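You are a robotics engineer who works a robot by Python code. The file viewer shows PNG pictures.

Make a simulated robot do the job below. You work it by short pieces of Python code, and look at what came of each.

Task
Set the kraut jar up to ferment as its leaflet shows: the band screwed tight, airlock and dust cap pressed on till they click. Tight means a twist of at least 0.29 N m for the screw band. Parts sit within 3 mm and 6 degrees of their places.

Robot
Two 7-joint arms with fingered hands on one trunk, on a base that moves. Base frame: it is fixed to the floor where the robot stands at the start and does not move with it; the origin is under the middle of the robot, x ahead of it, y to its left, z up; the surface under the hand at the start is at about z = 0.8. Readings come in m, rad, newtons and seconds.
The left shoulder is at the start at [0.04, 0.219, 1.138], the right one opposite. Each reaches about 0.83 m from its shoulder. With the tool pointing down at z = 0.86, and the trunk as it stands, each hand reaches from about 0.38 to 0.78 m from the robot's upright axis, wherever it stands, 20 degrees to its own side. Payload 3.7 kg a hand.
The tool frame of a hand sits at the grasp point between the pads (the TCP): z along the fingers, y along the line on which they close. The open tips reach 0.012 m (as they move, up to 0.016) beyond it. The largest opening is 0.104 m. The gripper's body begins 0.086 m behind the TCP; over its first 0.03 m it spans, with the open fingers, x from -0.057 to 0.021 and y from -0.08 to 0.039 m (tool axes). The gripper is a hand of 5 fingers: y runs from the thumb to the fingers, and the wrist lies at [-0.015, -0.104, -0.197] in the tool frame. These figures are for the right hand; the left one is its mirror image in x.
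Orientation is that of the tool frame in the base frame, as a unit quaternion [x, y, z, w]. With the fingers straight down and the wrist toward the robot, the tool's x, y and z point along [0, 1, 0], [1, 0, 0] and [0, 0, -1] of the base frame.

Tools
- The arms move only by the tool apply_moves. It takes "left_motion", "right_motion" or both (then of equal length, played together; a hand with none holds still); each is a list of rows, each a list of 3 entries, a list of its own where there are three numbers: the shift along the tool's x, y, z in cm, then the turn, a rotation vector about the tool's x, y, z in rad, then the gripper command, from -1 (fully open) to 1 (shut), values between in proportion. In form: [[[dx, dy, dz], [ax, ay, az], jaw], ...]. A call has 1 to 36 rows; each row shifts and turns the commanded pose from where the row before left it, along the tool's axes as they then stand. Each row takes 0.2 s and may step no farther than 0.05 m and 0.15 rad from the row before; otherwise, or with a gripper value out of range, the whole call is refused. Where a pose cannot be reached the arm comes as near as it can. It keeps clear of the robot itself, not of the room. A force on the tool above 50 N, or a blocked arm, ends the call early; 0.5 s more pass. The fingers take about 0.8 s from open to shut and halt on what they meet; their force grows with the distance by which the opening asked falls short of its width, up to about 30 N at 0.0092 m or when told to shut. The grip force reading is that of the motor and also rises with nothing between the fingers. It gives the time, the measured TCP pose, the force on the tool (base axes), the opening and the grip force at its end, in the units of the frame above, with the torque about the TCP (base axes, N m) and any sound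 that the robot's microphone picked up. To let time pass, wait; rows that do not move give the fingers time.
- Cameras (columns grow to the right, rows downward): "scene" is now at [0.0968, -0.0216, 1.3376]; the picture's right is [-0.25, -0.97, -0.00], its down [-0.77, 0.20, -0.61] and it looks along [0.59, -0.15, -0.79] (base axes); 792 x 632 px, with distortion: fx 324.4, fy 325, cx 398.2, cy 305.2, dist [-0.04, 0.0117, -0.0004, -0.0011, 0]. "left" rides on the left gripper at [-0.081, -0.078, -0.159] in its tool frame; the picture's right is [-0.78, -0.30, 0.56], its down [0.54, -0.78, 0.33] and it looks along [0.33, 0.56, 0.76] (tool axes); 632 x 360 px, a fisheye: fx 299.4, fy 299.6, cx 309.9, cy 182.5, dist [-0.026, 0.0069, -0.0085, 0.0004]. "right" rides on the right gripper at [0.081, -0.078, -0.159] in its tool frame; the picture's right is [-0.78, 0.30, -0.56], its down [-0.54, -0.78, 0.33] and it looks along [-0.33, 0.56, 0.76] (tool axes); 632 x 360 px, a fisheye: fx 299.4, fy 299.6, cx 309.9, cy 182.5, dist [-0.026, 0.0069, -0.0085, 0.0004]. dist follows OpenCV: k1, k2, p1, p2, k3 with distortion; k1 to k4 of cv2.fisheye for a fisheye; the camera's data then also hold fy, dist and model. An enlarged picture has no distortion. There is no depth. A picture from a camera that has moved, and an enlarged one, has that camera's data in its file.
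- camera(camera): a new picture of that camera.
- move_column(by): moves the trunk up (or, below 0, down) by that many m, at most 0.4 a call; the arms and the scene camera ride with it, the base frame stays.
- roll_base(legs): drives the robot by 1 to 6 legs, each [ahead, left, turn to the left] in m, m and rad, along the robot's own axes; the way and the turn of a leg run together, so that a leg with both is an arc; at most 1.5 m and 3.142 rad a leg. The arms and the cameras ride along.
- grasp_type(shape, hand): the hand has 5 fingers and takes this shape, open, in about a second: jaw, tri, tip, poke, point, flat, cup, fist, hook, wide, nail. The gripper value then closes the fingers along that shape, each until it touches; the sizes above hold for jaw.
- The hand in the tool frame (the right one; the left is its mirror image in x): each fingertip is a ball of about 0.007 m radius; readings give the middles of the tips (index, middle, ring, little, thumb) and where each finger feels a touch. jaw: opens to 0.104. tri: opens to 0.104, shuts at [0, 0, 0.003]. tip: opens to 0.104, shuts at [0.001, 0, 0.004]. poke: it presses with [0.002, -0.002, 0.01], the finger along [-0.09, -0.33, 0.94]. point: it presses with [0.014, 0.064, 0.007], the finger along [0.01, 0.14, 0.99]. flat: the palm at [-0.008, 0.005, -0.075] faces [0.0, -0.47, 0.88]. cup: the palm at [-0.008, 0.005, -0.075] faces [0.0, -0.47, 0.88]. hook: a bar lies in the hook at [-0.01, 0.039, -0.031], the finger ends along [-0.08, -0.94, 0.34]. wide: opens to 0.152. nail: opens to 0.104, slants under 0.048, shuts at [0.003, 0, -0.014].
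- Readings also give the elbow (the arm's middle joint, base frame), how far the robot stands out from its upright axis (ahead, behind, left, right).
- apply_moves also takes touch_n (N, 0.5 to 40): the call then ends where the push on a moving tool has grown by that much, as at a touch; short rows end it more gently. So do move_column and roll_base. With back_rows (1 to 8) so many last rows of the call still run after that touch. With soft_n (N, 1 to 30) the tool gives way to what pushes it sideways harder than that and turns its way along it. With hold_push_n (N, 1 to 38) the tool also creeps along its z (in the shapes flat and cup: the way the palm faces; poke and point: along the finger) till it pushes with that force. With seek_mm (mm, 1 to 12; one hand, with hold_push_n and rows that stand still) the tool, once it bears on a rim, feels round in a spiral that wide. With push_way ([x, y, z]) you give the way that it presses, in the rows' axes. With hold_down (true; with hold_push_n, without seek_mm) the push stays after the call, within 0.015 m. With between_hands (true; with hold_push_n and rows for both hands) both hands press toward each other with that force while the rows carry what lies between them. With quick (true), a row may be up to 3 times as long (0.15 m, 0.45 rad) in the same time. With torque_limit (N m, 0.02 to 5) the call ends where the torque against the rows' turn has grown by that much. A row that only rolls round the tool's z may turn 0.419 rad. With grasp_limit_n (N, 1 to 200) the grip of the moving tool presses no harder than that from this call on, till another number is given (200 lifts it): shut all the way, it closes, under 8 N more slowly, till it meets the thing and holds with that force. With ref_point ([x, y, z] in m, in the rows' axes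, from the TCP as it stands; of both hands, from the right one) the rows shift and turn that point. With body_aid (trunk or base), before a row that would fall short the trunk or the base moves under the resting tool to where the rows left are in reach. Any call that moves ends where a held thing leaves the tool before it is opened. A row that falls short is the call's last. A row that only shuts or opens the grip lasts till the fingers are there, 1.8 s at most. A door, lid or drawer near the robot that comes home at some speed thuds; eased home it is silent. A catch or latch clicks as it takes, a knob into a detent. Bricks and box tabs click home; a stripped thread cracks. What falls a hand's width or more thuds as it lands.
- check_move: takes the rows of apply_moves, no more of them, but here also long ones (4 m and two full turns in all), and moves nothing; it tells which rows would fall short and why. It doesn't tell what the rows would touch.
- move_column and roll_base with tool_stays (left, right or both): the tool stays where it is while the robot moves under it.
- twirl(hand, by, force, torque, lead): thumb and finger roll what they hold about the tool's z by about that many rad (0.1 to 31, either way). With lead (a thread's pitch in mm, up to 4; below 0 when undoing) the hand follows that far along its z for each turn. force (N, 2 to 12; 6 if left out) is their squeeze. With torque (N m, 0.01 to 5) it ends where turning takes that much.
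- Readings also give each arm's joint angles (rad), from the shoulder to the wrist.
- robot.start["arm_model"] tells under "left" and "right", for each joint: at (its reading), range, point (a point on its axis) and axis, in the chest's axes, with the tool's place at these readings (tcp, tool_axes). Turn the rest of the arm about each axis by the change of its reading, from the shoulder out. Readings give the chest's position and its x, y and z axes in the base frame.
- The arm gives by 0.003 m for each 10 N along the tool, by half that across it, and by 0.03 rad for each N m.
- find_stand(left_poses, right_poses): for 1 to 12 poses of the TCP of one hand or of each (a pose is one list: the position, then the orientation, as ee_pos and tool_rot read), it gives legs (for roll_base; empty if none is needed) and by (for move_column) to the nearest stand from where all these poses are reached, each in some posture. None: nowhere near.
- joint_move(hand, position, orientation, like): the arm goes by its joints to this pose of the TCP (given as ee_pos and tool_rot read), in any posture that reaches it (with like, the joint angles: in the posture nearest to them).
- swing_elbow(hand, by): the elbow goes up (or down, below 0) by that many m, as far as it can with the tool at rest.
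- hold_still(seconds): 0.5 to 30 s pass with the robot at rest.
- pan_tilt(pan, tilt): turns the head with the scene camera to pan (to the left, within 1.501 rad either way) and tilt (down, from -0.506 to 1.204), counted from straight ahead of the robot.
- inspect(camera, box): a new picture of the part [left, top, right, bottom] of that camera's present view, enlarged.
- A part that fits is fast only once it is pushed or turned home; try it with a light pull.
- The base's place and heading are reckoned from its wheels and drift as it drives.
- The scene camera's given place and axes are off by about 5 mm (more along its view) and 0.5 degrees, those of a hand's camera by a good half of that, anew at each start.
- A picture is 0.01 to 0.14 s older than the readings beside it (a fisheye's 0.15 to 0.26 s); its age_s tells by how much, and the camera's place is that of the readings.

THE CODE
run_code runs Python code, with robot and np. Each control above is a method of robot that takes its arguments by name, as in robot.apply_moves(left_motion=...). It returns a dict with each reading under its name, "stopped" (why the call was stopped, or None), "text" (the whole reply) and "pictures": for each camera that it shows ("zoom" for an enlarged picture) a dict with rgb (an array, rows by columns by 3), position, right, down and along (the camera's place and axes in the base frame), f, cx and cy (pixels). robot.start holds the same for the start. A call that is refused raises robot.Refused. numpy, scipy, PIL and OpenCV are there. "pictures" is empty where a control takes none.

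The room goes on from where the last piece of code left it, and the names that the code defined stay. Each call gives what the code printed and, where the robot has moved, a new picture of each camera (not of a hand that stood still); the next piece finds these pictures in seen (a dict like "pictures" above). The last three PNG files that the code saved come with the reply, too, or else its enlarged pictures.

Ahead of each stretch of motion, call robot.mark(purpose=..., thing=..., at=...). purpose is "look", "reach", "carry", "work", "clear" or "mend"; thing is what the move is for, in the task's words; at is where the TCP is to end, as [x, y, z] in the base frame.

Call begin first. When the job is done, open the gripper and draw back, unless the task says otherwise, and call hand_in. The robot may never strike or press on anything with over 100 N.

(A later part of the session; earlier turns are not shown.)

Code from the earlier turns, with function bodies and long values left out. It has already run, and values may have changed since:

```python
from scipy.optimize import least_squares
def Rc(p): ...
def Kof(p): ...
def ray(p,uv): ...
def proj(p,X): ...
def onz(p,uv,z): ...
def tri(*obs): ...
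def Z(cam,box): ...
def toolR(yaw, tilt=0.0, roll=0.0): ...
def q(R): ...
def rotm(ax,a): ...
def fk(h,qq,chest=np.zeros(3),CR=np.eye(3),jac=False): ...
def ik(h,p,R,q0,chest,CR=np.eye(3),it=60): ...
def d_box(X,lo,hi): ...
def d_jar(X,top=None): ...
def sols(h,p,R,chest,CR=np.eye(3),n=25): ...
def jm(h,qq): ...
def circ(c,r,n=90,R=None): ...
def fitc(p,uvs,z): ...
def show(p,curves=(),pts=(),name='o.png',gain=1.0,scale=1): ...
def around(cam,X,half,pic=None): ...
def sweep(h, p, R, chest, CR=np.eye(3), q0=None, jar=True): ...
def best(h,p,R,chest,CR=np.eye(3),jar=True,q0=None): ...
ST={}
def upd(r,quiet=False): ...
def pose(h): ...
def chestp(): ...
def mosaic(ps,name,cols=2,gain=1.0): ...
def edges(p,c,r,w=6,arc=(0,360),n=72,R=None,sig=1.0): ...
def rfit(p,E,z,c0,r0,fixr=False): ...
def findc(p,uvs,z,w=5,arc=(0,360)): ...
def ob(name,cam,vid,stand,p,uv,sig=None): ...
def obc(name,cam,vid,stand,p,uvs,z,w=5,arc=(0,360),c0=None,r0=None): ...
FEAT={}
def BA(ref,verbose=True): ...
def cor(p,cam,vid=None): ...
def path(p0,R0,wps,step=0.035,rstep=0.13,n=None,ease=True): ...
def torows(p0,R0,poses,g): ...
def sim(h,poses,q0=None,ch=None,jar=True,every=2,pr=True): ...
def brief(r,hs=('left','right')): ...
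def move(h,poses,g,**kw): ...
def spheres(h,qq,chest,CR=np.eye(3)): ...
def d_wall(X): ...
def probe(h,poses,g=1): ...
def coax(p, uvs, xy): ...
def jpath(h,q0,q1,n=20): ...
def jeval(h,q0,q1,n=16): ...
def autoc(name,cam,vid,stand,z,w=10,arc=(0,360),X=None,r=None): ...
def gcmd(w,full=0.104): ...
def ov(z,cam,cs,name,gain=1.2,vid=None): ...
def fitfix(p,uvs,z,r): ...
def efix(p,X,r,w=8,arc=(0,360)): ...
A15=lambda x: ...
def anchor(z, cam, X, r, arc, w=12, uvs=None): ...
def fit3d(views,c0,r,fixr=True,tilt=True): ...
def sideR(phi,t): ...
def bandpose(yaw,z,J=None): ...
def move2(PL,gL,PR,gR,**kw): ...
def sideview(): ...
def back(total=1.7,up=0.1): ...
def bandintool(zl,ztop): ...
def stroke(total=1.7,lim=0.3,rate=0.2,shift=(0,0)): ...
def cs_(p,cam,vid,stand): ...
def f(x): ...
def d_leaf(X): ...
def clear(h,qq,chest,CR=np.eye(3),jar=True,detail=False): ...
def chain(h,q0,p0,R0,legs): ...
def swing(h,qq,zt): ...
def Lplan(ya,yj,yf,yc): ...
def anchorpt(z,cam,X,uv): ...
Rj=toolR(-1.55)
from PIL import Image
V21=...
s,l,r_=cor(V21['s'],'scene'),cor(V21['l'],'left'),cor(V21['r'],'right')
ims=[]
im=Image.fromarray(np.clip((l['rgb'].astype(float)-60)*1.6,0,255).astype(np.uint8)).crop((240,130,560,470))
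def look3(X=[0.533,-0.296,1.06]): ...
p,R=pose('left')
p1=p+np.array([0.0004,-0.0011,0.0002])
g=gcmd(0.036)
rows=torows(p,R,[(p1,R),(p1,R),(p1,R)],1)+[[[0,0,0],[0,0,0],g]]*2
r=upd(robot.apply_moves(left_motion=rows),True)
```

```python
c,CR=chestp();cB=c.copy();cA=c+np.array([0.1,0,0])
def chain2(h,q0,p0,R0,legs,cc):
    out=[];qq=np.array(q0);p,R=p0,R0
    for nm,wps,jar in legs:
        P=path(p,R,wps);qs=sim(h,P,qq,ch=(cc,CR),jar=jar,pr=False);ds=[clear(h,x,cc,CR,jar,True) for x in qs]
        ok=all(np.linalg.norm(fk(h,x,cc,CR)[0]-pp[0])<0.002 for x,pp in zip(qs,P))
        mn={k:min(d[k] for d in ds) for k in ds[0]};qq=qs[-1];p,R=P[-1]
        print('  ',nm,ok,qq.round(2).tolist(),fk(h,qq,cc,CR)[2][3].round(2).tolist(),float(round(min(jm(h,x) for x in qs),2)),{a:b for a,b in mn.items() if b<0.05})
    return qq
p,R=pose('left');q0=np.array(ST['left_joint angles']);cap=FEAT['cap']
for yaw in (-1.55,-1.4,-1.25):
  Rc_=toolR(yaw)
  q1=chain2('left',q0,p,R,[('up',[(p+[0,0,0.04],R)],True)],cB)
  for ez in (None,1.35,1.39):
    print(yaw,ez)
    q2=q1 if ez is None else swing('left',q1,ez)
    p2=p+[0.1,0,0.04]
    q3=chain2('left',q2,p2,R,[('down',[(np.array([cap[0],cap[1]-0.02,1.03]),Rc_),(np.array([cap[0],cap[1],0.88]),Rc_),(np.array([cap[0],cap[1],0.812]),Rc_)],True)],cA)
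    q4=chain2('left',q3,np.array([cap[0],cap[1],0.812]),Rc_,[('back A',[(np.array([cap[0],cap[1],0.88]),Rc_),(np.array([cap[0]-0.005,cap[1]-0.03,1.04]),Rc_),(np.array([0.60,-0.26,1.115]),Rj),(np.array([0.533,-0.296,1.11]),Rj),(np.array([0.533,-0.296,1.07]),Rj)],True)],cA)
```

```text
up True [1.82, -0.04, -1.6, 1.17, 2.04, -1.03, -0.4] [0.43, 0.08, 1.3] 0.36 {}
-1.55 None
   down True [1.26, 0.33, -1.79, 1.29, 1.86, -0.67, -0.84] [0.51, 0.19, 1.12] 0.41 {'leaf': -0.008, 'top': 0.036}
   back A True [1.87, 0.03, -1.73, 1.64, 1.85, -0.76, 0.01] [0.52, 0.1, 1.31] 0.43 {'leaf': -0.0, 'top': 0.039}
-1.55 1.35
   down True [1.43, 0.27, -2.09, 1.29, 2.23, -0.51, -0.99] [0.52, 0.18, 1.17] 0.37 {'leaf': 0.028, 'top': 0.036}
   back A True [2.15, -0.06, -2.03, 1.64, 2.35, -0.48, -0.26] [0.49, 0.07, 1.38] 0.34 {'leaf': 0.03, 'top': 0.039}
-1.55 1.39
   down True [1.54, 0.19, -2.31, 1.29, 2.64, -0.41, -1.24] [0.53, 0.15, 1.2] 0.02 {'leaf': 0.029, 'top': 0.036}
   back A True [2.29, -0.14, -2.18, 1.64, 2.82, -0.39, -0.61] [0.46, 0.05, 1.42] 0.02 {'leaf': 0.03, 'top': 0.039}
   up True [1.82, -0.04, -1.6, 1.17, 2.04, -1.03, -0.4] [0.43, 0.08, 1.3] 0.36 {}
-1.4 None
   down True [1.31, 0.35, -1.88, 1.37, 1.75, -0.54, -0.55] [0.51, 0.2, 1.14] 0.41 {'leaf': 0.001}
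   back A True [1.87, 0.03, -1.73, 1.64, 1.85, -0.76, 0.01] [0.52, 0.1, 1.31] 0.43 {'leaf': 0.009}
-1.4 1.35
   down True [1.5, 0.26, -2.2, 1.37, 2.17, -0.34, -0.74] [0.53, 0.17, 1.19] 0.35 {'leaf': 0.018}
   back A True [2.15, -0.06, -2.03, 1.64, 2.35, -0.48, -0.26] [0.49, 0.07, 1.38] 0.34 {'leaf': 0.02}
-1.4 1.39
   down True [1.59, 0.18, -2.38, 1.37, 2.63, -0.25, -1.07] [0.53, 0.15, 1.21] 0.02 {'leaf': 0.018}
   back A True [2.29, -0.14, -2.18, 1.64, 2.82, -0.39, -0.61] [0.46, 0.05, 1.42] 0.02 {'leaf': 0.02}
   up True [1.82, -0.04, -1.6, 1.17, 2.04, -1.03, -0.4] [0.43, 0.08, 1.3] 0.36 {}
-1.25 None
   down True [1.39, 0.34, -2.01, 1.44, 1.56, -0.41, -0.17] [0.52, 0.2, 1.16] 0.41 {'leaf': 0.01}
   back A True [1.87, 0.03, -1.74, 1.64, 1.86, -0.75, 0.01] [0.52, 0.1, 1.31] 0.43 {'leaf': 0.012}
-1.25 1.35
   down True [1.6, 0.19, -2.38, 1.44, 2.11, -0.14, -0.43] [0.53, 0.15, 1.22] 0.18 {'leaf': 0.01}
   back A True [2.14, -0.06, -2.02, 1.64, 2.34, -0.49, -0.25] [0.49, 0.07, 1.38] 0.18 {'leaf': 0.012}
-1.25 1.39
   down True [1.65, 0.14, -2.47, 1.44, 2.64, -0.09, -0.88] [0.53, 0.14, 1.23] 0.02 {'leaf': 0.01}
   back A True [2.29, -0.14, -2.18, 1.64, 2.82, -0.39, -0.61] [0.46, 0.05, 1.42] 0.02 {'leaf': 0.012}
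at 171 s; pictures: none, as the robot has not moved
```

```python
def prof(h,q0,P,cc):
    qs=sim(h,P,q0,ch=(cc,CR),pr=False)
    for (pp,RR),x in zip(P,qs):
        S=spheres(h,x,cc,CR);dl=d_leaf(S[:,:3])-S[:,3];i=dl.argmin()
        d=clear(h,x,cc,CR,True,True)
        print(pp.round(3),x.round(2),'leaf',round(dl[i],3),int(S[i,4]),S[i,:3].round(2),{a:b for a,b in d.items() if b<0.06 and a!='leaf'})
    return qs[-1]
q2=swing('left',q1,1.365);print(q2.round(2))
Rc_=toolR(-1.55)
P=path(p+[0.1,0,0.04],R,[(np.array([0.642,-0.21,1.06]),Rc_),(np.array([cap[0],cap[1]-0.005,0.90]),Rc_),(np.array([cap[0],cap[1],0.812]),Rc_)])
q3=prof('left',q2,P,cA)
```

```text
[ 2.07 -0.1  -1.99  1.17  2.58 -0.82 -0.63]
[ 0.634 -0.284  1.116] [ 2.06 -0.06 -2.    1.21  2.57 -0.81 -0.64] leaf 0.153 3 [ 0.63 -0.24  1.17] {}
[ 0.636 -0.262  1.103] [ 2.05  0.   -2.02  1.29  2.56 -0.77 -0.65] leaf 0.139 3 [ 0.64 -0.22  1.15] {}
[ 0.639 -0.234  1.084] [ 2.03  0.08 -2.05  1.37  2.54 -0.73 -0.68] leaf 0.123 3 [ 0.64 -0.19  1.13] {'top': 0.058}
[ 0.642 -0.212  1.062] [ 2.01  0.14 -2.07  1.43  2.52 -0.69 -0.71] leaf 0.114 3 [ 0.64 -0.17  1.11] {'top': 0.054}
[ 0.644 -0.193  1.037] [ 1.97  0.18 -2.1   1.47  2.49 -0.66 -0.75] leaf 0.109 3 [ 0.64 -0.15  1.09] {'top': 0.047}
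[ 0.647 -0.176  1.009] [ 1.92  0.22 -2.13  1.49  2.47 -0.62 -0.79] leaf 0.095 2 [ 0.56 -0.1   1.17] {'top': 0.043}
[ 0.649 -0.16   0.978] [ 1.86  0.25 -2.15  1.5   2.44 -0.58 -0.83] leaf 0.068 2 [ 0.56 -0.08  1.14] {'top': 0.041}
[ 0.651 -0.148  0.946] [ 1.8   0.27 -2.17  1.49  2.42 -0.55 -0.88] leaf 0.044 2 [ 0.57 -0.07  1.11] {'top': 0.05}
[ 0.652 -0.139  0.914] [ 1.73  0.28 -2.18  1.46  2.4  -0.52 -0.92] leaf 0.029 2 [ 0.57 -0.06  1.08] {}
[ 0.652 -0.136  0.882] [ 1.65  0.27 -2.19  1.42  2.39 -0.49 -0.96] leaf 0.03 2 [ 0.57 -0.06  1.05] {}
[ 0.652 -0.134  0.849] [ 1.57  0.26 -2.19  1.37  2.38 -0.47 -1.01] leaf 0.046 2 [ 0.57 -0.05  1.01] {}
[ 0.652 -0.133  0.824] [ 1.51  0.25 -2.18  1.32  2.37 -0.46 -1.05] leaf 0.046 1 [0.58 0.09 1.12] {}
[ 0.652 -0.133  0.812] [ 1.48  0.24 -2.17  1.29  2.37 -0.46 -1.07] leaf 0.037 1 [0.57 0.11 1.13] {'table': 0.05}
at 171 s; pictures: none, as the robot has not moved
```

```python
p,R=pose('left')
robot.mark(purpose='clear',thing='float',at=[float(p[0]),float(p[1]),float(p[2]+0.035)])
w=path(p,R,[(p+[0,0,0.035],R)],step=0.015)
gs=list(np.linspace(gcmd(0.036),gcmd(0.072),len(w)+1)[1:])
r=move('left',w,gs)
robot.mark(purpose='reach',thing='dust cap',at=[0.652,-0.133,0.812])
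r=upd(robot.roll_base(legs=[[0.10,0,0]]),True);brief(r,('left','right'));print(ST['robot x, y, heading'])
c,CR=chestp()
p,R=pose('left');q0=np.array(ST['left_joint angles'])
pj=np.array([0.645,-0.19,1.035]);Rc_=toolR(-1.55)
qj,ok=ik('left',pj,Rc_,[1.97,0.18,-2.1,1.47,2.49,-0.66,-0.75],c,CR);print(qj.round(2),ok);jpath('left',q0,qj)
```

```text
stopped: None t 173.0
left p [ 0.5302 -0.2973  1.1153] yaw -1.553 z [ 0.002  0.004 -1.   ] F [-0.4, -0.3, 0.3] M [0.01, -0.01, 0.01] w 0.0737 g 0.1 q [1.82, -0.031, -1.613, 1.197, 2.047, -1.007, -0.386] elb [0.426, 0.0838, 1.2993]
   left joints allow a turn about the tool's z of : [0.698, -1.222]
stopped: None t 174.8
left p [ 0.6341 -0.2983  1.1164] yaw -1.553 z [-0.     0.004 -1.   ] F [0.3, 0.0, 0.1] M [0.0, 0.01, -0.03] w 0.0739 g 0.0 q [1.822, -0.031, -1.611, 1.196, 2.047, -1.009, -0.386] elb [0.5269, 0.0763, 1.2997]
right p [ 0.5597 -0.4529  0.9616] yaw 0.147 z [-0.141  0.959 -0.244] F [-0.3, -0.2, 0.6] M [0.01, 0.0, -0.01] w 0.152 g 0.2 q [-0.141, 0.759, 0.368, 1.496, 2.121, -1.389, -0.061] elb [0.2087, -0.5518, 0.9957]
[0.1854, -0.1131, 0.004]
[ 1.97  0.19 -2.1   1.49  2.49 -0.65 -0.74] True
0.0 [ 0.633 -0.295  1.118] elb [0.53 0.08 1.3 ] {}
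0.1 [ 0.634 -0.287  1.11 ] elb [0.53 0.09 1.3 ] {}
0.2 [ 0.635 -0.279  1.101] elb [0.53 0.09 1.3 ] {}
0.3 [ 0.636 -0.27   1.093] elb [0.53 0.1  1.31] {}
0.4 [ 0.637 -0.26   1.085] elb [0.53 0.11 1.31] {}
0.5 [ 0.638 -0.25   1.076] elb [0.53 0.11 1.32] {}
0.6 [ 0.639 -0.239  1.068] elb [0.52 0.12 1.32] {'top': 0.057}
0.7 [ 0.641 -0.228  1.059] elb [0.52 0.13 1.32] {'top': 0.053}
0.8 [ 0.642 -0.216  1.051] elb [0.52 0.14 1.33] {'top': 0.05}
0.9 [ 0.643 -0.203  1.043] elb [0.52 0.14 1.33] {'top': 0.047}
1.0 [ 0.645 -0.19   1.035] elb [0.52 0.15 1.33] {'top': 0.046}
at 175 s; pictures: scene, right, left
```

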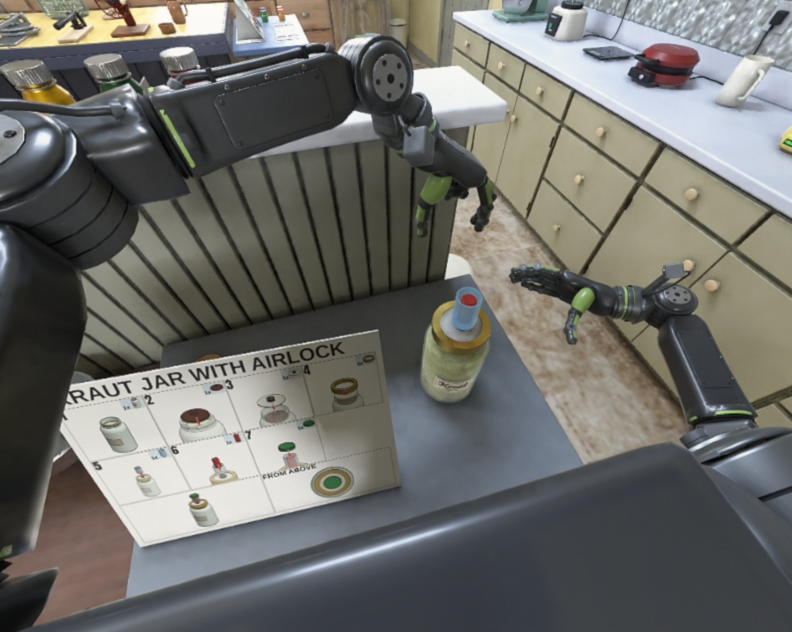

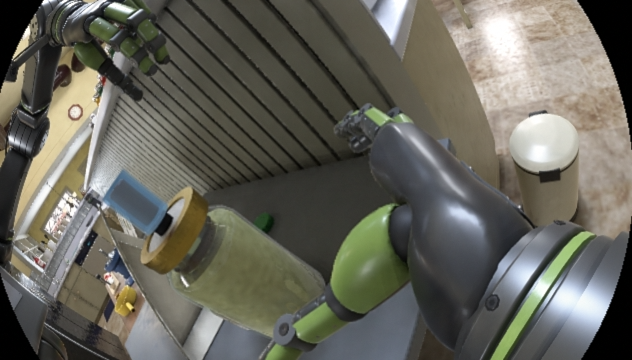

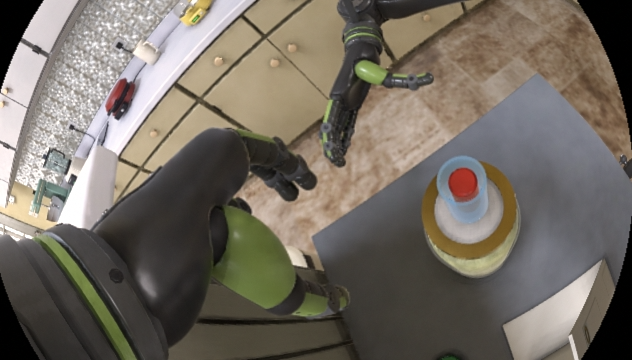

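```python
r=upd(robot.joint_move(hand='left',position=pj.tolist(),orientation=q(Rc_),like=qj.tolist()),True);brief(r,('left',))
c,CR=chestp();p,R=pose('left')
P=path(p,R,[(np.array([0.656,-0.148,0.94]),Rc_),(np.array([0.656,-0.135,0.89]),Rc_),(np.array([0.653,-0.133,0.85]),Rc_)],step=0.03)
qe=prof('left',np.array(ST['left_joint angles']),P+[(np.array([0.653,-0.133,0.812]),Rc_)],c)
```

```text
stopped: None t 176.2
left p [ 0.6431 -0.1902  1.0347] yaw -1.553 z [-0.     0.002 -1.   ] F [0.1, -0.2, 0.9] M [0.0, -0.02, 0.0] w 0.0739 g 0.1 q [1.916, 0.229, -2.012, 1.497, 2.342, -0.691, -0.649] elb [0.5178, 0.1634, 1.3142]
[ 0.645 -0.185  1.026] [ 1.9   0.23 -2.02  1.49  2.34 -0.68 -0.66] leaf 0.108 3 [ 0.64 -0.14  1.08] {'top': 0.046}
[ 0.649 -0.176  1.008] [ 1.86  0.25 -2.03  1.49  2.32 -0.67 -0.69] leaf 0.095 2 [ 0.56 -0.1   1.17] {'top': 0.041}
[ 0.653 -0.164  0.984] [ 1.81  0.27 -2.05  1.49  2.3  -0.64 -0.73] leaf 0.075 2 [ 0.57 -0.08  1.15] {'top': 0.037}
[ 0.655 -0.154  0.959] [ 1.76  0.29 -2.07  1.48  2.29 -0.62 -0.77] leaf 0.056 2 [ 0.57 -0.07  1.12] {'wall': 0.059, 'top': 0.041}
[ 0.656 -0.146  0.933] [ 1.71  0.3  -2.08  1.47  2.27 -0.59 -0.8 ] leaf 0.04 2 [ 0.57 -0.07  1.1 ] {'wall': 0.058, 'top': 0.053}
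[ 0.656 -0.138  0.907] [ 1.66  0.31 -2.09  1.46  2.26 -0.56 -0.84] leaf 0.031 2 [ 0.57 -0.06  1.07] {'wall': 0.057}
[ 0.656 -0.134  0.88 ] [ 1.6   0.31 -2.1   1.42  2.24 -0.54 -0.88] leaf 0.034 2 [ 0.57 -0.05  1.04] {'wall': 0.057}
[ 0.654 -0.133  0.86 ] [ 1.56  0.3  -2.11  1.4   2.24 -0.52 -0.9 ] leaf 0.042 2 [ 0.57 -0.05  1.02] {'wall': 0.059}
[ 0.653 -0.133  0.85 ] [ 1.54  0.29 -2.11  1.39  2.23 -0.51 -0.91] leaf 0.046 2 [ 0.57 -0.05  1.02] {}
[ 0.653 -0.133  0.812] [ 1.44  0.27 -2.1   1.3   2.23 -0.49 -0.98] leaf 0.03 1 [0.57 0.12 1.13] {'table': 0.05}
at 176 s; pictures: scene, left
```

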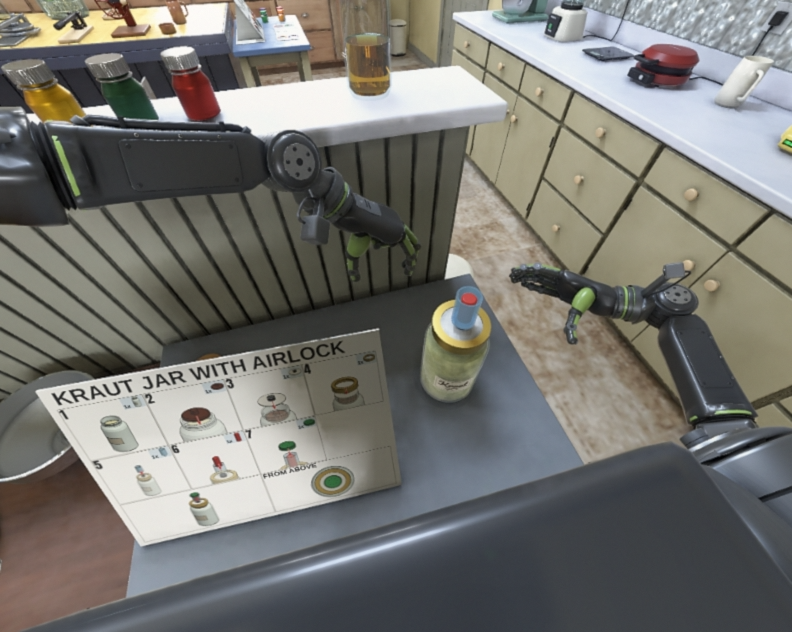

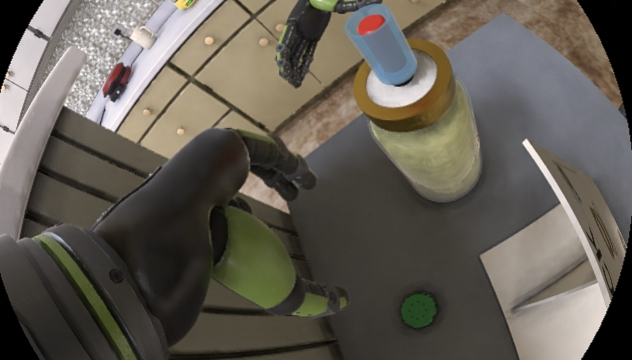

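```python
K0=cor(around('left',cap,30),'left')
c0=efix(K0,[cap[0],cap[1],0.811],0.023,w=25);print(c0)
show(K0,[circ([*c0[0],0.811],0.023),circ([*c0[0],0.7985],0.023)],name='/tmp/a.png',gain=1.6)
```

```text
(array([ 0.6525, -0.1295]), 1.0)
at 176 s; pictures: a.png
```

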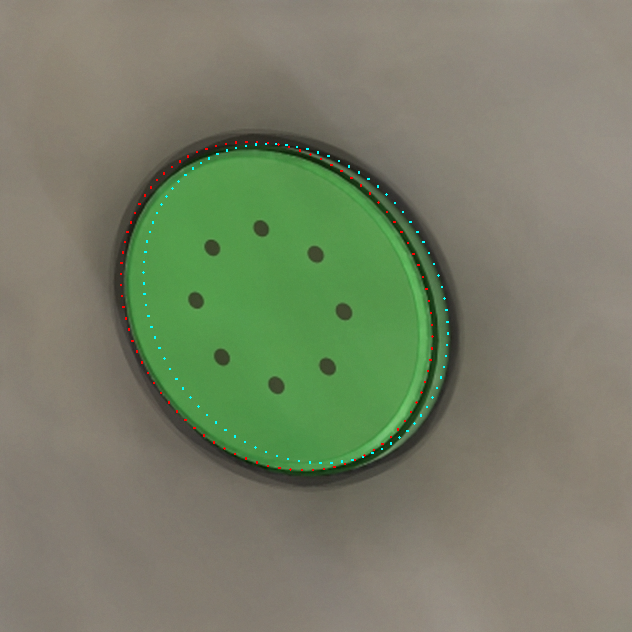

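```python
cc0=onz(K0,(269.5,306.3),0.811);print(cc0)
p,R=pose('left')
P=path(p,R,[(np.array([0.656,-0.146,0.94]),Rc_),(np.array([0.656,-0.133,0.89]),Rc_),(np.array([0.653,-0.130,0.85]),Rc_)],step=0.03)
r=move('left',P,gcmd(0.072))
K1=cor(around('left',cc0,50),'left');K1r=cor(around('right',cc0,30),'right')
show(K1,[circ(cc0,0.023)],name='/tmp/a.png',gain=1.6);show(K1r,[circ(cc0,0.023)],name='/tmp/b.png',gain=1.8)
print(ST['left_finger tips'] if 'left_finger tips' in ST else [k for k in ST if 'left' in k])
```

```text
[ 0.653 -0.129  0.811]
stopped: None t 179.0
left p [ 0.6553 -0.129   0.8498] yaw -1.553 z [-0.     0.002 -1.   ] F [0.1, -0.3, 0.2] M [-0.01, -0.01, -0.02] w 0.0739 g 0.0 q [1.553, 0.304, -2.121, 1.396, 2.26, -0.508, -0.932] elb [0.5282, 0.1848, 1.1995]
   left joints allow a turn about the tool's z of : [1.396, -0.349]
['left_ee_pos', 'left_tool_rot', 'left_force', 'left_moment', 'left_gripper_width', 'left_grip_force', 'left_shape', 'left_fingertips', 'left_joint angles', 'left_elbow', 'trunk travel left (down, up)', "left joints allow a turn about the tool's z of", 'left_touch', 'stopped in row 6 (left hand)', 'left_mean force', 'stopped in row 9 (left hand)', 'stopped in row 10 (left hand)', 'stopped in row 4 (left hand)', 'stopped in row 12 (left hand)', 'stopped in row 3 (left hand)']
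at 179 s; pictures: scene, left, a.png, b.png
```

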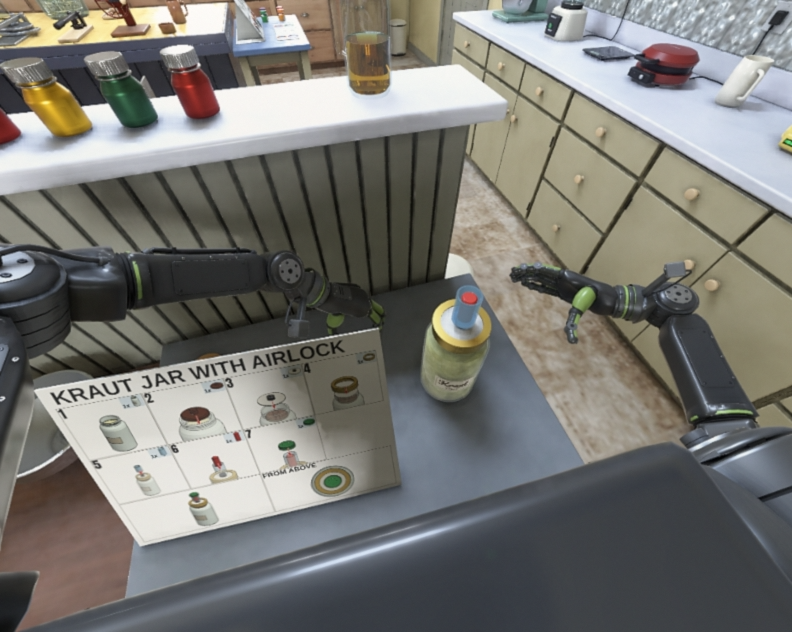

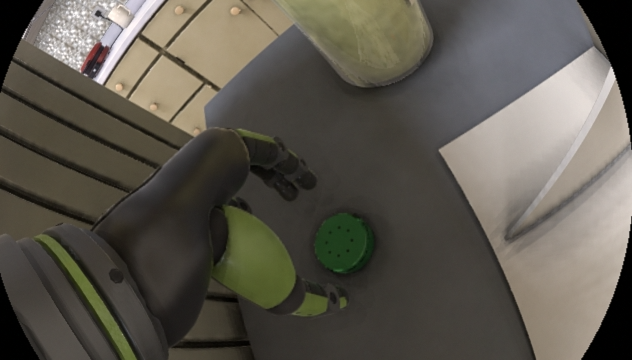

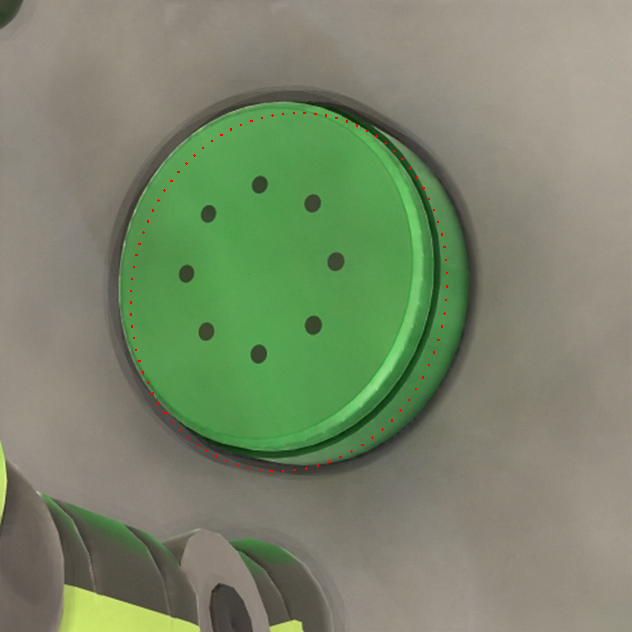

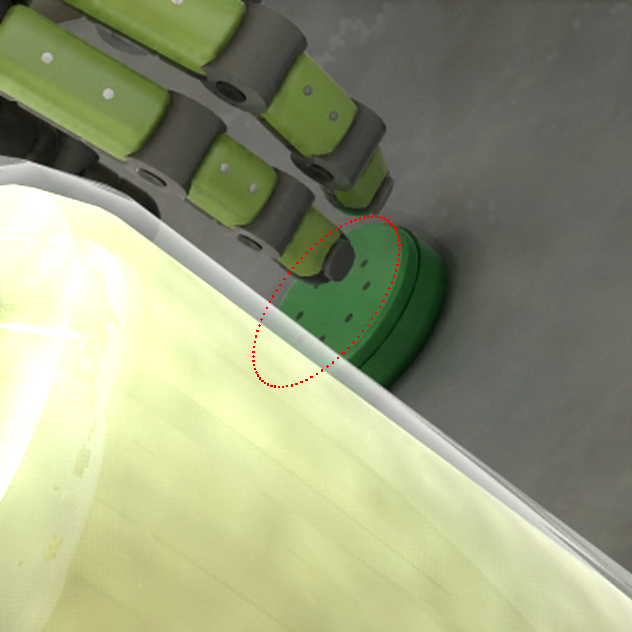

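```python
from scipy import ndimage as ndi
def dots(pic,guess,w=12):
    im=pic['rgb'].astype(float)[:,:,1];out=[]
    for u,v in guess:
        u,v=int(round(u)),int(round(v));sub=im[v-w:v+w+1,u-w:u+w+1];th=(np.median(sub)+sub.min())/2
        m=sub<th;lab,n=ndi.label(m);k=lab[np.unravel_index(sub.argmin(),sub.shape)];yy,xx=np.nonzero(lab==k);out.append((u-w+xx.mean(),v-w+yy.mean()))
    return np.array(out)
d1=dots(K1,[(260,185),(312.5,203),(336,261.5),(313,325),(259,354),(206,331),(186,274),(208,214)],16)
d0=dots(K0,[(261,228),(316,254),(344,311),(328,367),(276,385),(222,357),(196,300),(212,247)],16)
for z in (0.809,0.811,0.813):
    P0=np.array([onz(K0,u,z) for u in d0]);P1=np.array([onz(K1,u,z) for u in d1])
    print(z,P0.mean(0).round(4),np.linalg.norm(P0-P0.mean(0),axis=1).mean().round(5),P1.mean(0).round(4),np.linalg.norm(P1-P1.mean(0),axis=1).mean().round(5))
p,R=pose('left');print(p, fk('left',np.array(ST['left_joint angles']),*chestp())[0].round(4))
print('cam in tool',(R.T@(K1['position']-p)).round(4))
print(ST['left_fingertips'])
top=[(283,102),(200,130),(140,200),(120,280),(135,360),(180,425),(260,451),(330,436),(390,385),(428,310),(433,250),(415,180),(370,128)]
for z in (0.807,0.809,0.811): print(z,fitc(K1,top,z))
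bot=[(300,465),(350,450),(410,410),(455,345),(469,280),(460,220),(430,165)]
for z in (0.798,0.80): print(z,fitc(K1,bot,z))
```

```text
0.809 [ 0.6536 -0.1292  0.809 ] 0.01107 [ 0.6558 -0.1334  0.809 ] 0.01121
0.811 [ 0.6531 -0.1291  0.811 ] 0.01101 [ 0.6549 -0.1326  0.811 ] 0.0111
0.813 [ 0.6526 -0.129   0.813 ] 0.01095 [ 0.6541 -0.1317  0.813 ] 0.01099
[ 0.6553 -0.129   0.8498] [ 0.654  -0.127   0.8521]
cam in tool [-0.0829 -0.0804 -0.1597]
[[-0.0095, 0.0426, 0.0036], [0.0074, 0.043, 0.0049], [0.0253, -0.0069, -0.0553], [0.0354, -0.0073, -0.0619], [-0.0002, -0.0431, 0.0032]]
0.807 (array([ 0.6555, -0.1332,  0.807 ]), np.float64(0.0234), 0.0003)
0.809 (array([ 0.6547, -0.1324,  0.809 ]), np.float64(0.0232), 0.0003)
0.811 (array([ 0.6538, -0.1316,  0.811 ]), np.float64(0.0229), 0.0003)
0.798 (array([ 0.6552, -0.1336,  0.798 ]), np.float64(0.0242), 0.0004)
0.8 (array([ 0.6544, -0.1328,  0.8   ]), np.float64(0.0239), 0.0004)
at 179 s; pictures: none, as the robot has not moved
```

```python
p,R=pose('left');print(R.round(2))
xy=p[:2]+np.array([-0.0002+0.0005,-0.0027])
robot.mark(purpose='reach',thing='dust cap',at=[float(xy[0]),float(xy[1]),0.812])
zs=[0.843,0.834,0.826,0.820,0.816,0.8135,0.8115,0.8095,0.808]
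fr=[0.4,0.8,1,1,1,1,1,1,1]
P=[(np.r_[p[:2]+f*(xy-p[:2]),z],R) for z,f in zip(zs,fr)]
gs=[gcmd(x) for x in (0.069,0.066,0.063,0.062,0.062,0.062,0.062,0.062,0.062)]
rows=torows(p,R,P,gs)+[[[0,0,-0.17],[0,0,0],gs[-1]]]
r=upd(robot.apply_moves(left_motion=rows,touch_n=1.5,back_rows=1),True);brief(r,('left',));print(r['text'][:400]);print(ST['left_fingertips'])
K2=cor(around('left',np.r_[xy,0.811],70),'left');K2r=cor(around('right',np.r_[xy,0.811],30),'right')
show(K2,name='/tmp/a.png',gain=1.6);show(K2r,name='/tmp/b.png',gain=1.8)
```

```text
[[ 1.    0.02 -0.  ]
 [ 0.02 -1.    0.  ]
 [ 0.   -0.   -1.  ]]
stopped: None t 182.1
left p [ 0.6555 -0.135   0.8141] yaw -1.553 z [-0.     0.002 -1.   ] F [0.4, -0.2, -0.3] M [-0.01, -0.01, -0.03] w 0.0629 g 0.1 q [1.45, 0.276, -2.094, 1.311, 2.229, -0.501, -0.974] elb [0.5264, 0.1785, 1.171]
   left joints allow a turn about the tool's z of : [1.047, -0.349]
   a touch in row 9; it went on from row 10 : 
time: 182.1
left_ee_pos: [0.6555, -0.135, 0.8141]
left_tool_rot: [1.0, 0.009, 0.0, -0.001]
left_force: [0.4, -0.2, -0.3]
left_moment: [-0.01, -0.01, -0.03]
left_gripper_width: 0.0629
left_grip_force: 0.1
left_shape: tri
left_fingertips: [[-0.0091, 0.0383, 0.004], [0.0091, 0.0377, 0.0043], [0.0253, -0.0069, -0.0553], [0.0362, -0.0078, -0.0605], [0.0003, -0.0393, 0.0032]]
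left_joint angles: [1.45, 0
[[-0.0091, 0.0383, 0.004], [0.0091, 0.0377, 0.0043], [0.0253, -0.0069, -0.0553], [0.0362, -0.0078, -0.0605], [0.0003, -0.0393, 0.0032]]
at 182 s; pictures: scene, left, a.png, b.png
```

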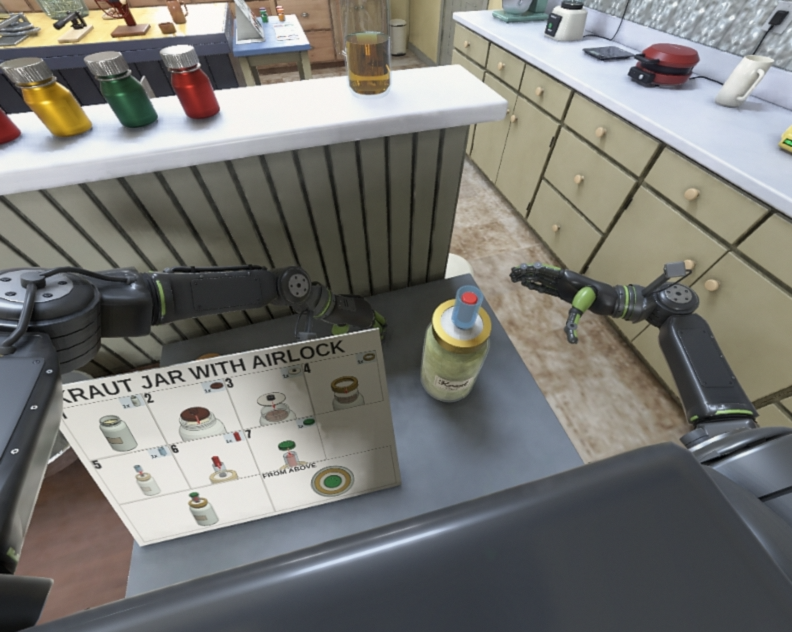

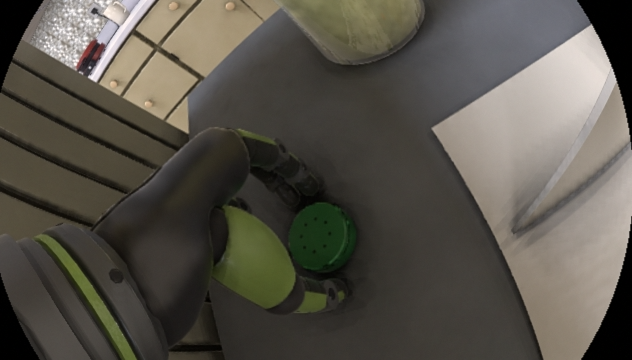

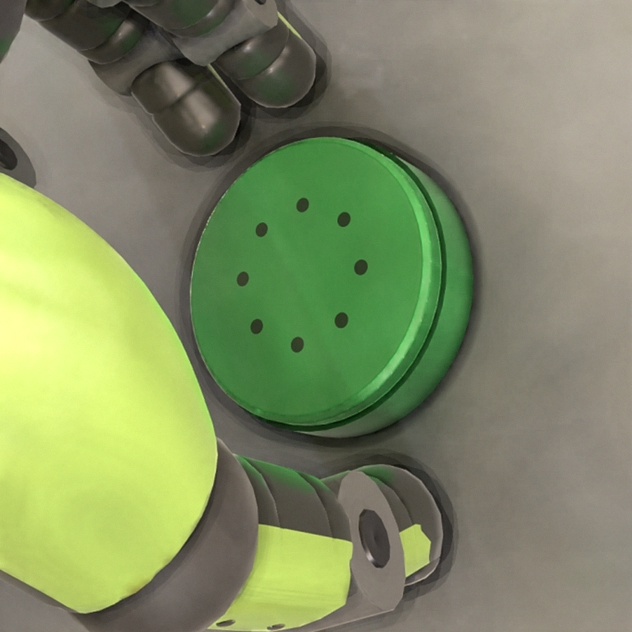

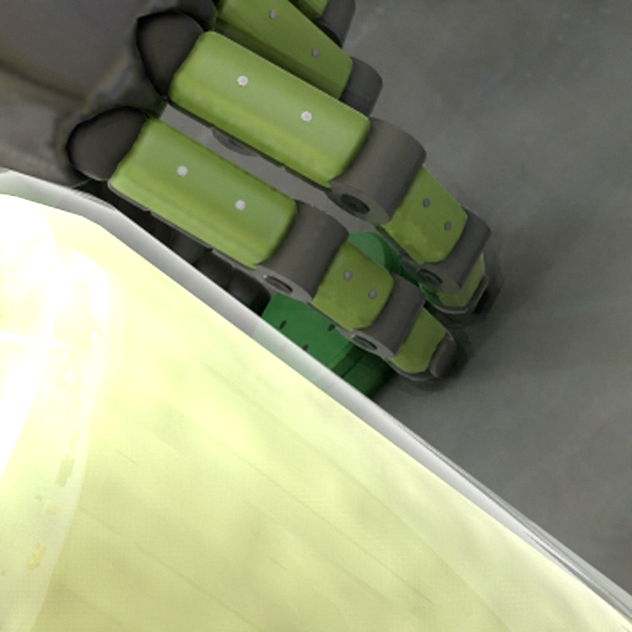

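```python
def cap_tool(K,guess,w=10):
    d=dots(K,guess,w);p,R=pose('left')
    o=R.T@(np.array(K['position'])-p);D=np.array([R.T@ray(K,u)[1] for u in d])
    def f(x,tilt):
        n=np.array([x[3],x[4],1.]) if tilt else np.array([0,0,1.]);n/=np.linalg.norm(n)
        X=o+D*(((x[:3]-o)@n)/(D@n))[:,None]
        return np.r_[np.linalg.norm(X-x[:3],axis=1)-0.011,X.mean(0)-x[:3]]
    s0=least_squares(f,[0,0,0,0,0],args=(False,),x_scale=[1e-3]*3+[.02]*2);s1=least_squares(f,[0,0,0,0,0],args=(True,),x_scale=[1e-3]*3+[.02]*2)
    print('level',s0.x[:3].round(4),np.abs(s0.fun).max().round(5),'tilt',s1.x.round(4),np.abs(s1.fun).max().round(5));return s0.x[:3],s1.x
G2=[(302,205),(344,219),(361,267),(341,320),(297,344),(257,326),(243,279),(261,230)]
_=cap_tool(K2,G2)
```

```text
level [-0.0025 -0.003   0.0007] 1e-05 tilt [-0.0025 -0.003   0.0007  0.0002 -0.0004] 1e-05
at 182 s; pictures: none, as the robot has not moved
```

```python
g0=gcmd(0.062)
rows=[[[-0.15,-0.25,0.06],[0,0,0],g0],[[0,0,0],[0,0,0],1]]
r=upd(robot.apply_moves(left_motion=rows,grasp_limit_n=10),True);brief(r,('left',));print(ST['left_fingertips'])
K3=cor(around('left',np.r_[xy,0.811],70),'left');show(K3,name='/tmp/a.png',gain=1.6)
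```

```text
stopped: None t 184.0
left p [ 0.6545 -0.1313  0.8134] yaw -1.553 z [-0.     0.002 -1.   ] F [0.0, 1.8, 0.7] M [0.03, 0.01, 0.01] w 0.0393 g 10.0 q [1.45, 0.284, -2.096, 1.319, 2.224, -0.497, -0.974] elb [0.5263, 0.1773, 1.169]
   left_touch : [[-0.0078, 0.0216, 0.004], [0.0078, 0.0208, 0.0034], None, None, [0.0019, -0.0238, 0.0037]]
   left joints allow a turn about the tool's z of : [1.222, -0.349]
[[-0.0085, 0.0255, 0.0036], [0.0082, 0.0244, 0.0042], [0.0247, -0.0062, -0.0611], [0.0362, -0.0075, -0.0663], [-0.0001, -0.029, 0.0028]]
at 184 s; pictures: scene, left, a.png
```

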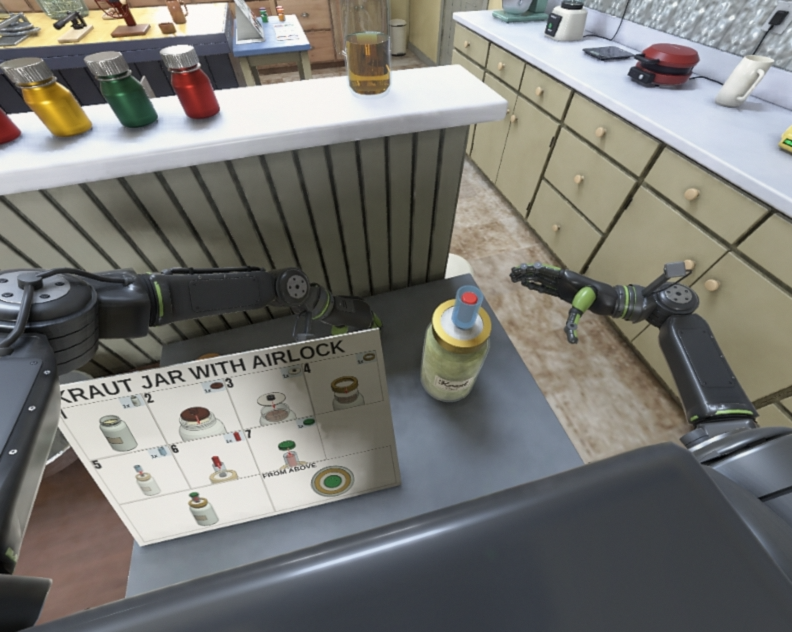

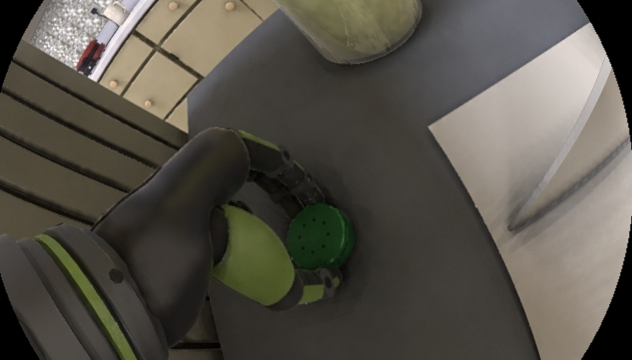

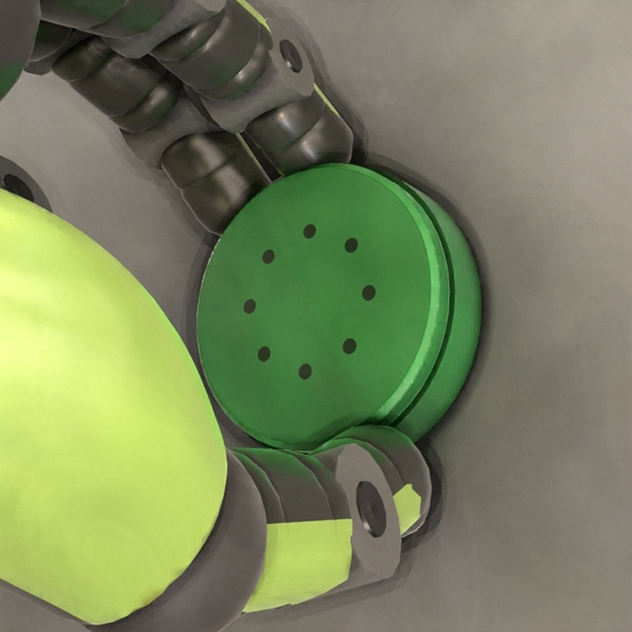

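```python
G3=[(309,231),(351,245),(369,293),(349,346),(305,371),(264,354),(249,306),(268,257)]
ct,_=cap_tool(K3,G3)
X0=np.array([0.534,-0.297,1.067])
S4=cor(around('scene',X0,50),'scene');R4=cor(around('right',X0,55),'right')
show(S4,[circ(X0,0.019)],name='/tmp/a.png');show(R4,[circ(X0,0.019)],name='/tmp/b.png',gain=1.3)
```

```text
level [-0.0011 -0.0027  0.    ] 4e-05 tilt [-0.0011 -0.0026  0.0002  0.0083 -0.0043] 1e-05
at 184 s; pictures: a.png, b.png
```

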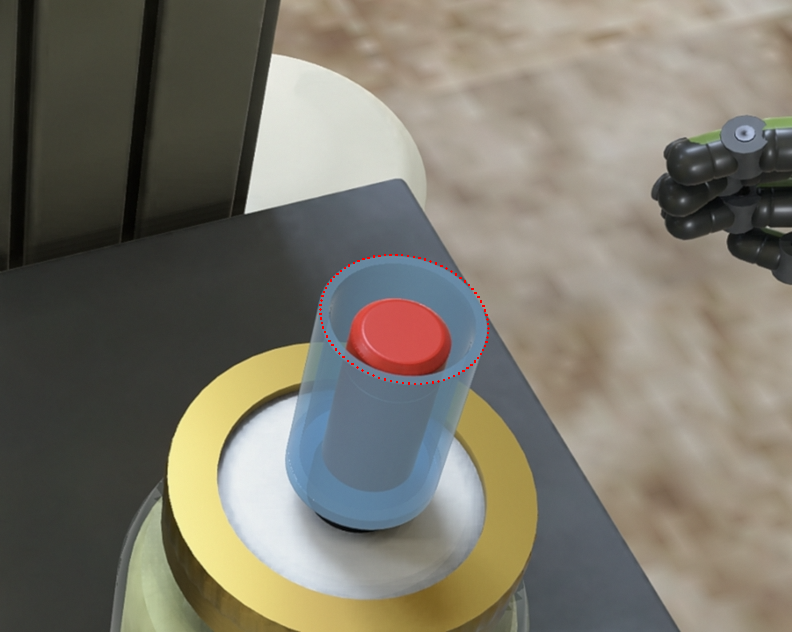

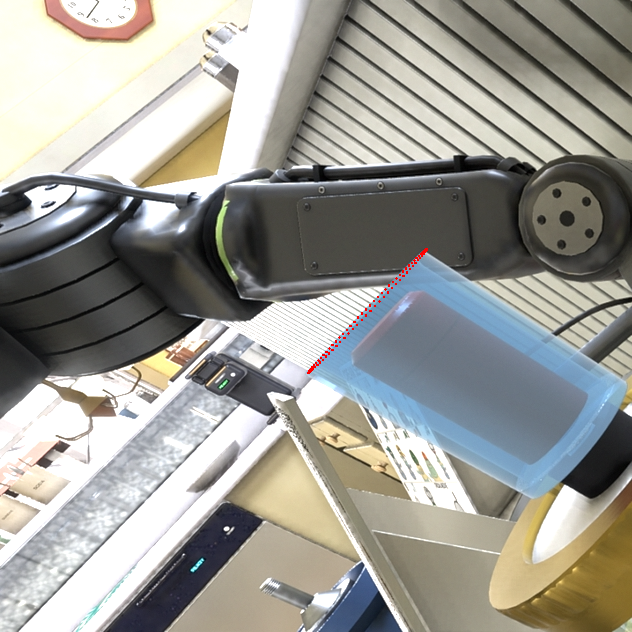

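```python
p,R=pose('left');c,CR=chestp()
Rj=toolR(-1.55)
th=np.r_[X0[:2]-(Rj@np.array([-0.0005,-0.0024,0]))[:2],1.090];print(th)
P=path(p,R,[(np.array([0.655,-0.131,0.84]),Rj),(np.array([0.656,-0.136,0.90]),Rj),(np.array([0.648,-0.17,0.99]),Rj),(np.array([0.618,-0.235,1.078]),Rj),(np.array([0.57,-0.283,1.110]),Rj),(np.r_[th[:2]+[0.003,0.001],1.104],Rj),(th,Rj)],step=0.03)
qe=prof('left',np.array(ST['left_joint angles']),P,c)
ck=robot.check_move(left_motion=torows(p,R,P,1));print(ck['text'][:500])
```

```text
[ 0.5345 -0.2994  1.09  ]
[ 0.655 -0.131  0.823] [ 1.47  0.28 -2.09  1.32  2.23 -0.51 -0.96] leaf 0.037 1 [0.57 0.12 1.13] {'wall': 0.058}
[ 0.655 -0.131  0.844] [ 1.52  0.29 -2.1   1.37  2.23 -0.52 -0.93] leaf 0.051 2 [ 0.57 -0.05  1.01] {'wall': 0.058}
[ 0.656 -0.133  0.872] [ 1.59  0.3  -2.1   1.41  2.24 -0.54 -0.88] leaf 0.037 2 [ 0.57 -0.05  1.04] {'wall': 0.057}
[ 0.656 -0.136  0.899] [ 1.65  0.31 -2.09  1.45  2.25 -0.56 -0.85] leaf 0.031 2 [ 0.57 -0.06  1.06] {'wall': 0.057}
[ 0.655 -0.142  0.926] [ 1.7   0.31 -2.08  1.47  2.26 -0.58 -0.81] leaf 0.036 2 [ 0.57 -0.06  1.09] {'wall': 0.058, 'top': 0.057}
[ 0.653 -0.152  0.953] [ 1.76  0.29 -2.07  1.49  2.28 -0.61 -0.76] leaf 0.05 2 [ 0.57 -0.07  1.12] {'top': 0.045}
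[ 0.65  -0.164  0.978] [ 1.81  0.27 -2.06  1.5   2.3  -0.63 -0.72] leaf 0.068 2 [ 0.56 -0.08  1.14] {'top': 0.041}
[ 0.646 -0.176  1.002] [ 1.86  0.25 -2.04  1.5   2.31 -0.65 -0.68] leaf 0.088 2 [ 0.56 -0.1   1.17] {'top': 0.044}
[ 0.64  -0.191  1.026] [ 1.9   0.22 -2.02  1.5   2.33 -0.67 -0.64] leaf 0.104 3 [ 0.64 -0.15  1.08] {'top': 0.051}
[ 0.633 -0.208  1.049] [ 1.95  0.18 -2.    1.49  2.35 -0.69 -0.6 ] leaf 0.101 3 [ 0.63 -0.16  1.1 ] {}
[ 0.624 -0.225  1.069] [ 1.99  0.14 -1.98  1.48  2.37 -0.7  -0.55] leaf 0.101 3 [ 0.62 -0.18  1.12] {}
[ 0.613 -0.243  1.085] [ 2.03  0.1  -1.97  1.48  2.38 -0.71 -0.51] leaf 0.104 3 [ 0.61 -0.2   1.13] {}
[ 0.596 -0.261  1.1  ] [ 2.07  0.06 -1.95  1.48  2.39 -0.7  -0.45] leaf 0.108 3 [ 0.6  -0.22  1.15] {}
[ 0.576 -0.279  1.109] [ 2.12  0.02 -1.94  1.51  2.4  -0.68 -0.38] leaf 0.112 3 [ 0.57 -0.23  1.16] {}
[ 0.55  -0.293  1.108] [ 2.16 -0.02 -1.95  1.56  2.39 -0.62 -0.31] leaf 0.11 3 [ 0.55 -0.25  1.16] {}
[ 0.536 -0.299  1.101] [ 2.18 -0.05 -1.97  1.6   2.38 -0.57 -0.26] leaf 0.106 3 [ 0.54 -0.25  1.15] {}
[ 0.535 -0.299  1.09 ] [ 2.17 -0.06 -1.98  1.61  2.37 -0.54 -0.26] leaf 0.099 3 [ 0.53 -0.25  1.14] {}
every row is in reach
left fingertips at the last pose, as now bent (base frame): [[0.526, -0.323, 1.086], [0.543, -0.323, 1.086], [0.559, -0.29, 1.151], [0.57, -0.29, 1.156], [0.534, -0.269, 1.087]]
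at 184 s; pictures: scene
```

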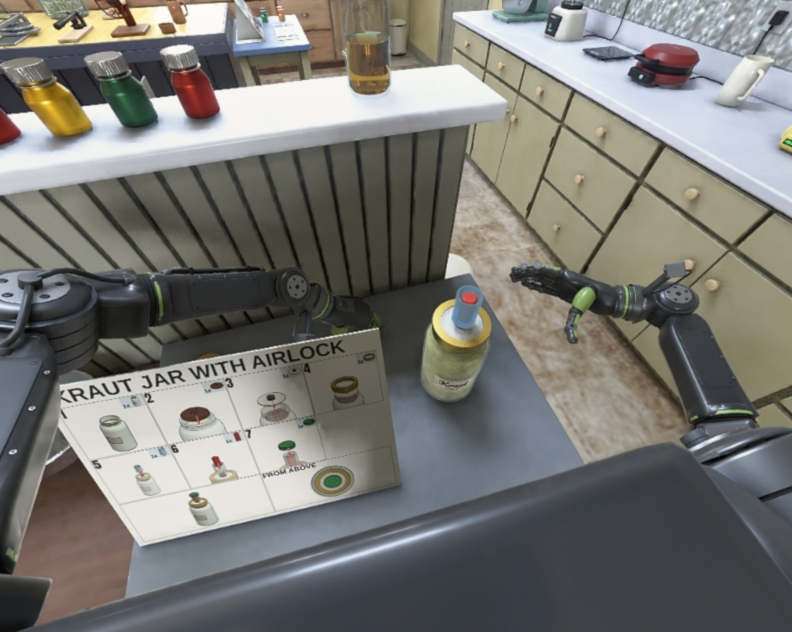

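```python
robot.mark(purpose='carry',thing='dust cap',at=[float(th[0]),float(th[1]),1.072])
r=move('left',P,1)
Xv=X0+[0,0,0.008]
V30={'s':cor(around('scene',Xv,45),'scene'),'l':cor(around('left',Xv,65),'left'),'r':cor(around('right',Xv,45),'right')}
for k,nm in zip('slr','abc'): show(V30[k],name=f'/tmp/{nm}.png',gain=1.2)
```

```text
stopped: None t 187.8
left p [ 0.5348 -0.299   1.0905] yaw -1.547 z [-0.002 -0.002 -1.   ] F [-0.7, 0.2, 0.5] M [0.01, 0.03, -0.01] w 0.0385 g 10.7 q [2.15, -0.023, -1.953, 1.635, 2.3, -0.562, -0.204] elb [0.4918, 0.0817, 1.3837]
   left_touch : [[-0.007, 0.0213, 0.0039], [0.0077, 0.0197, 0.0039], None, None, [-0.0007, -0.0239, 0.0042]]
   left joints allow a turn about the tool's z of : [1.396, -0.524]
at 188 s; pictures: scene, left, a.png, b.png, c.png
```

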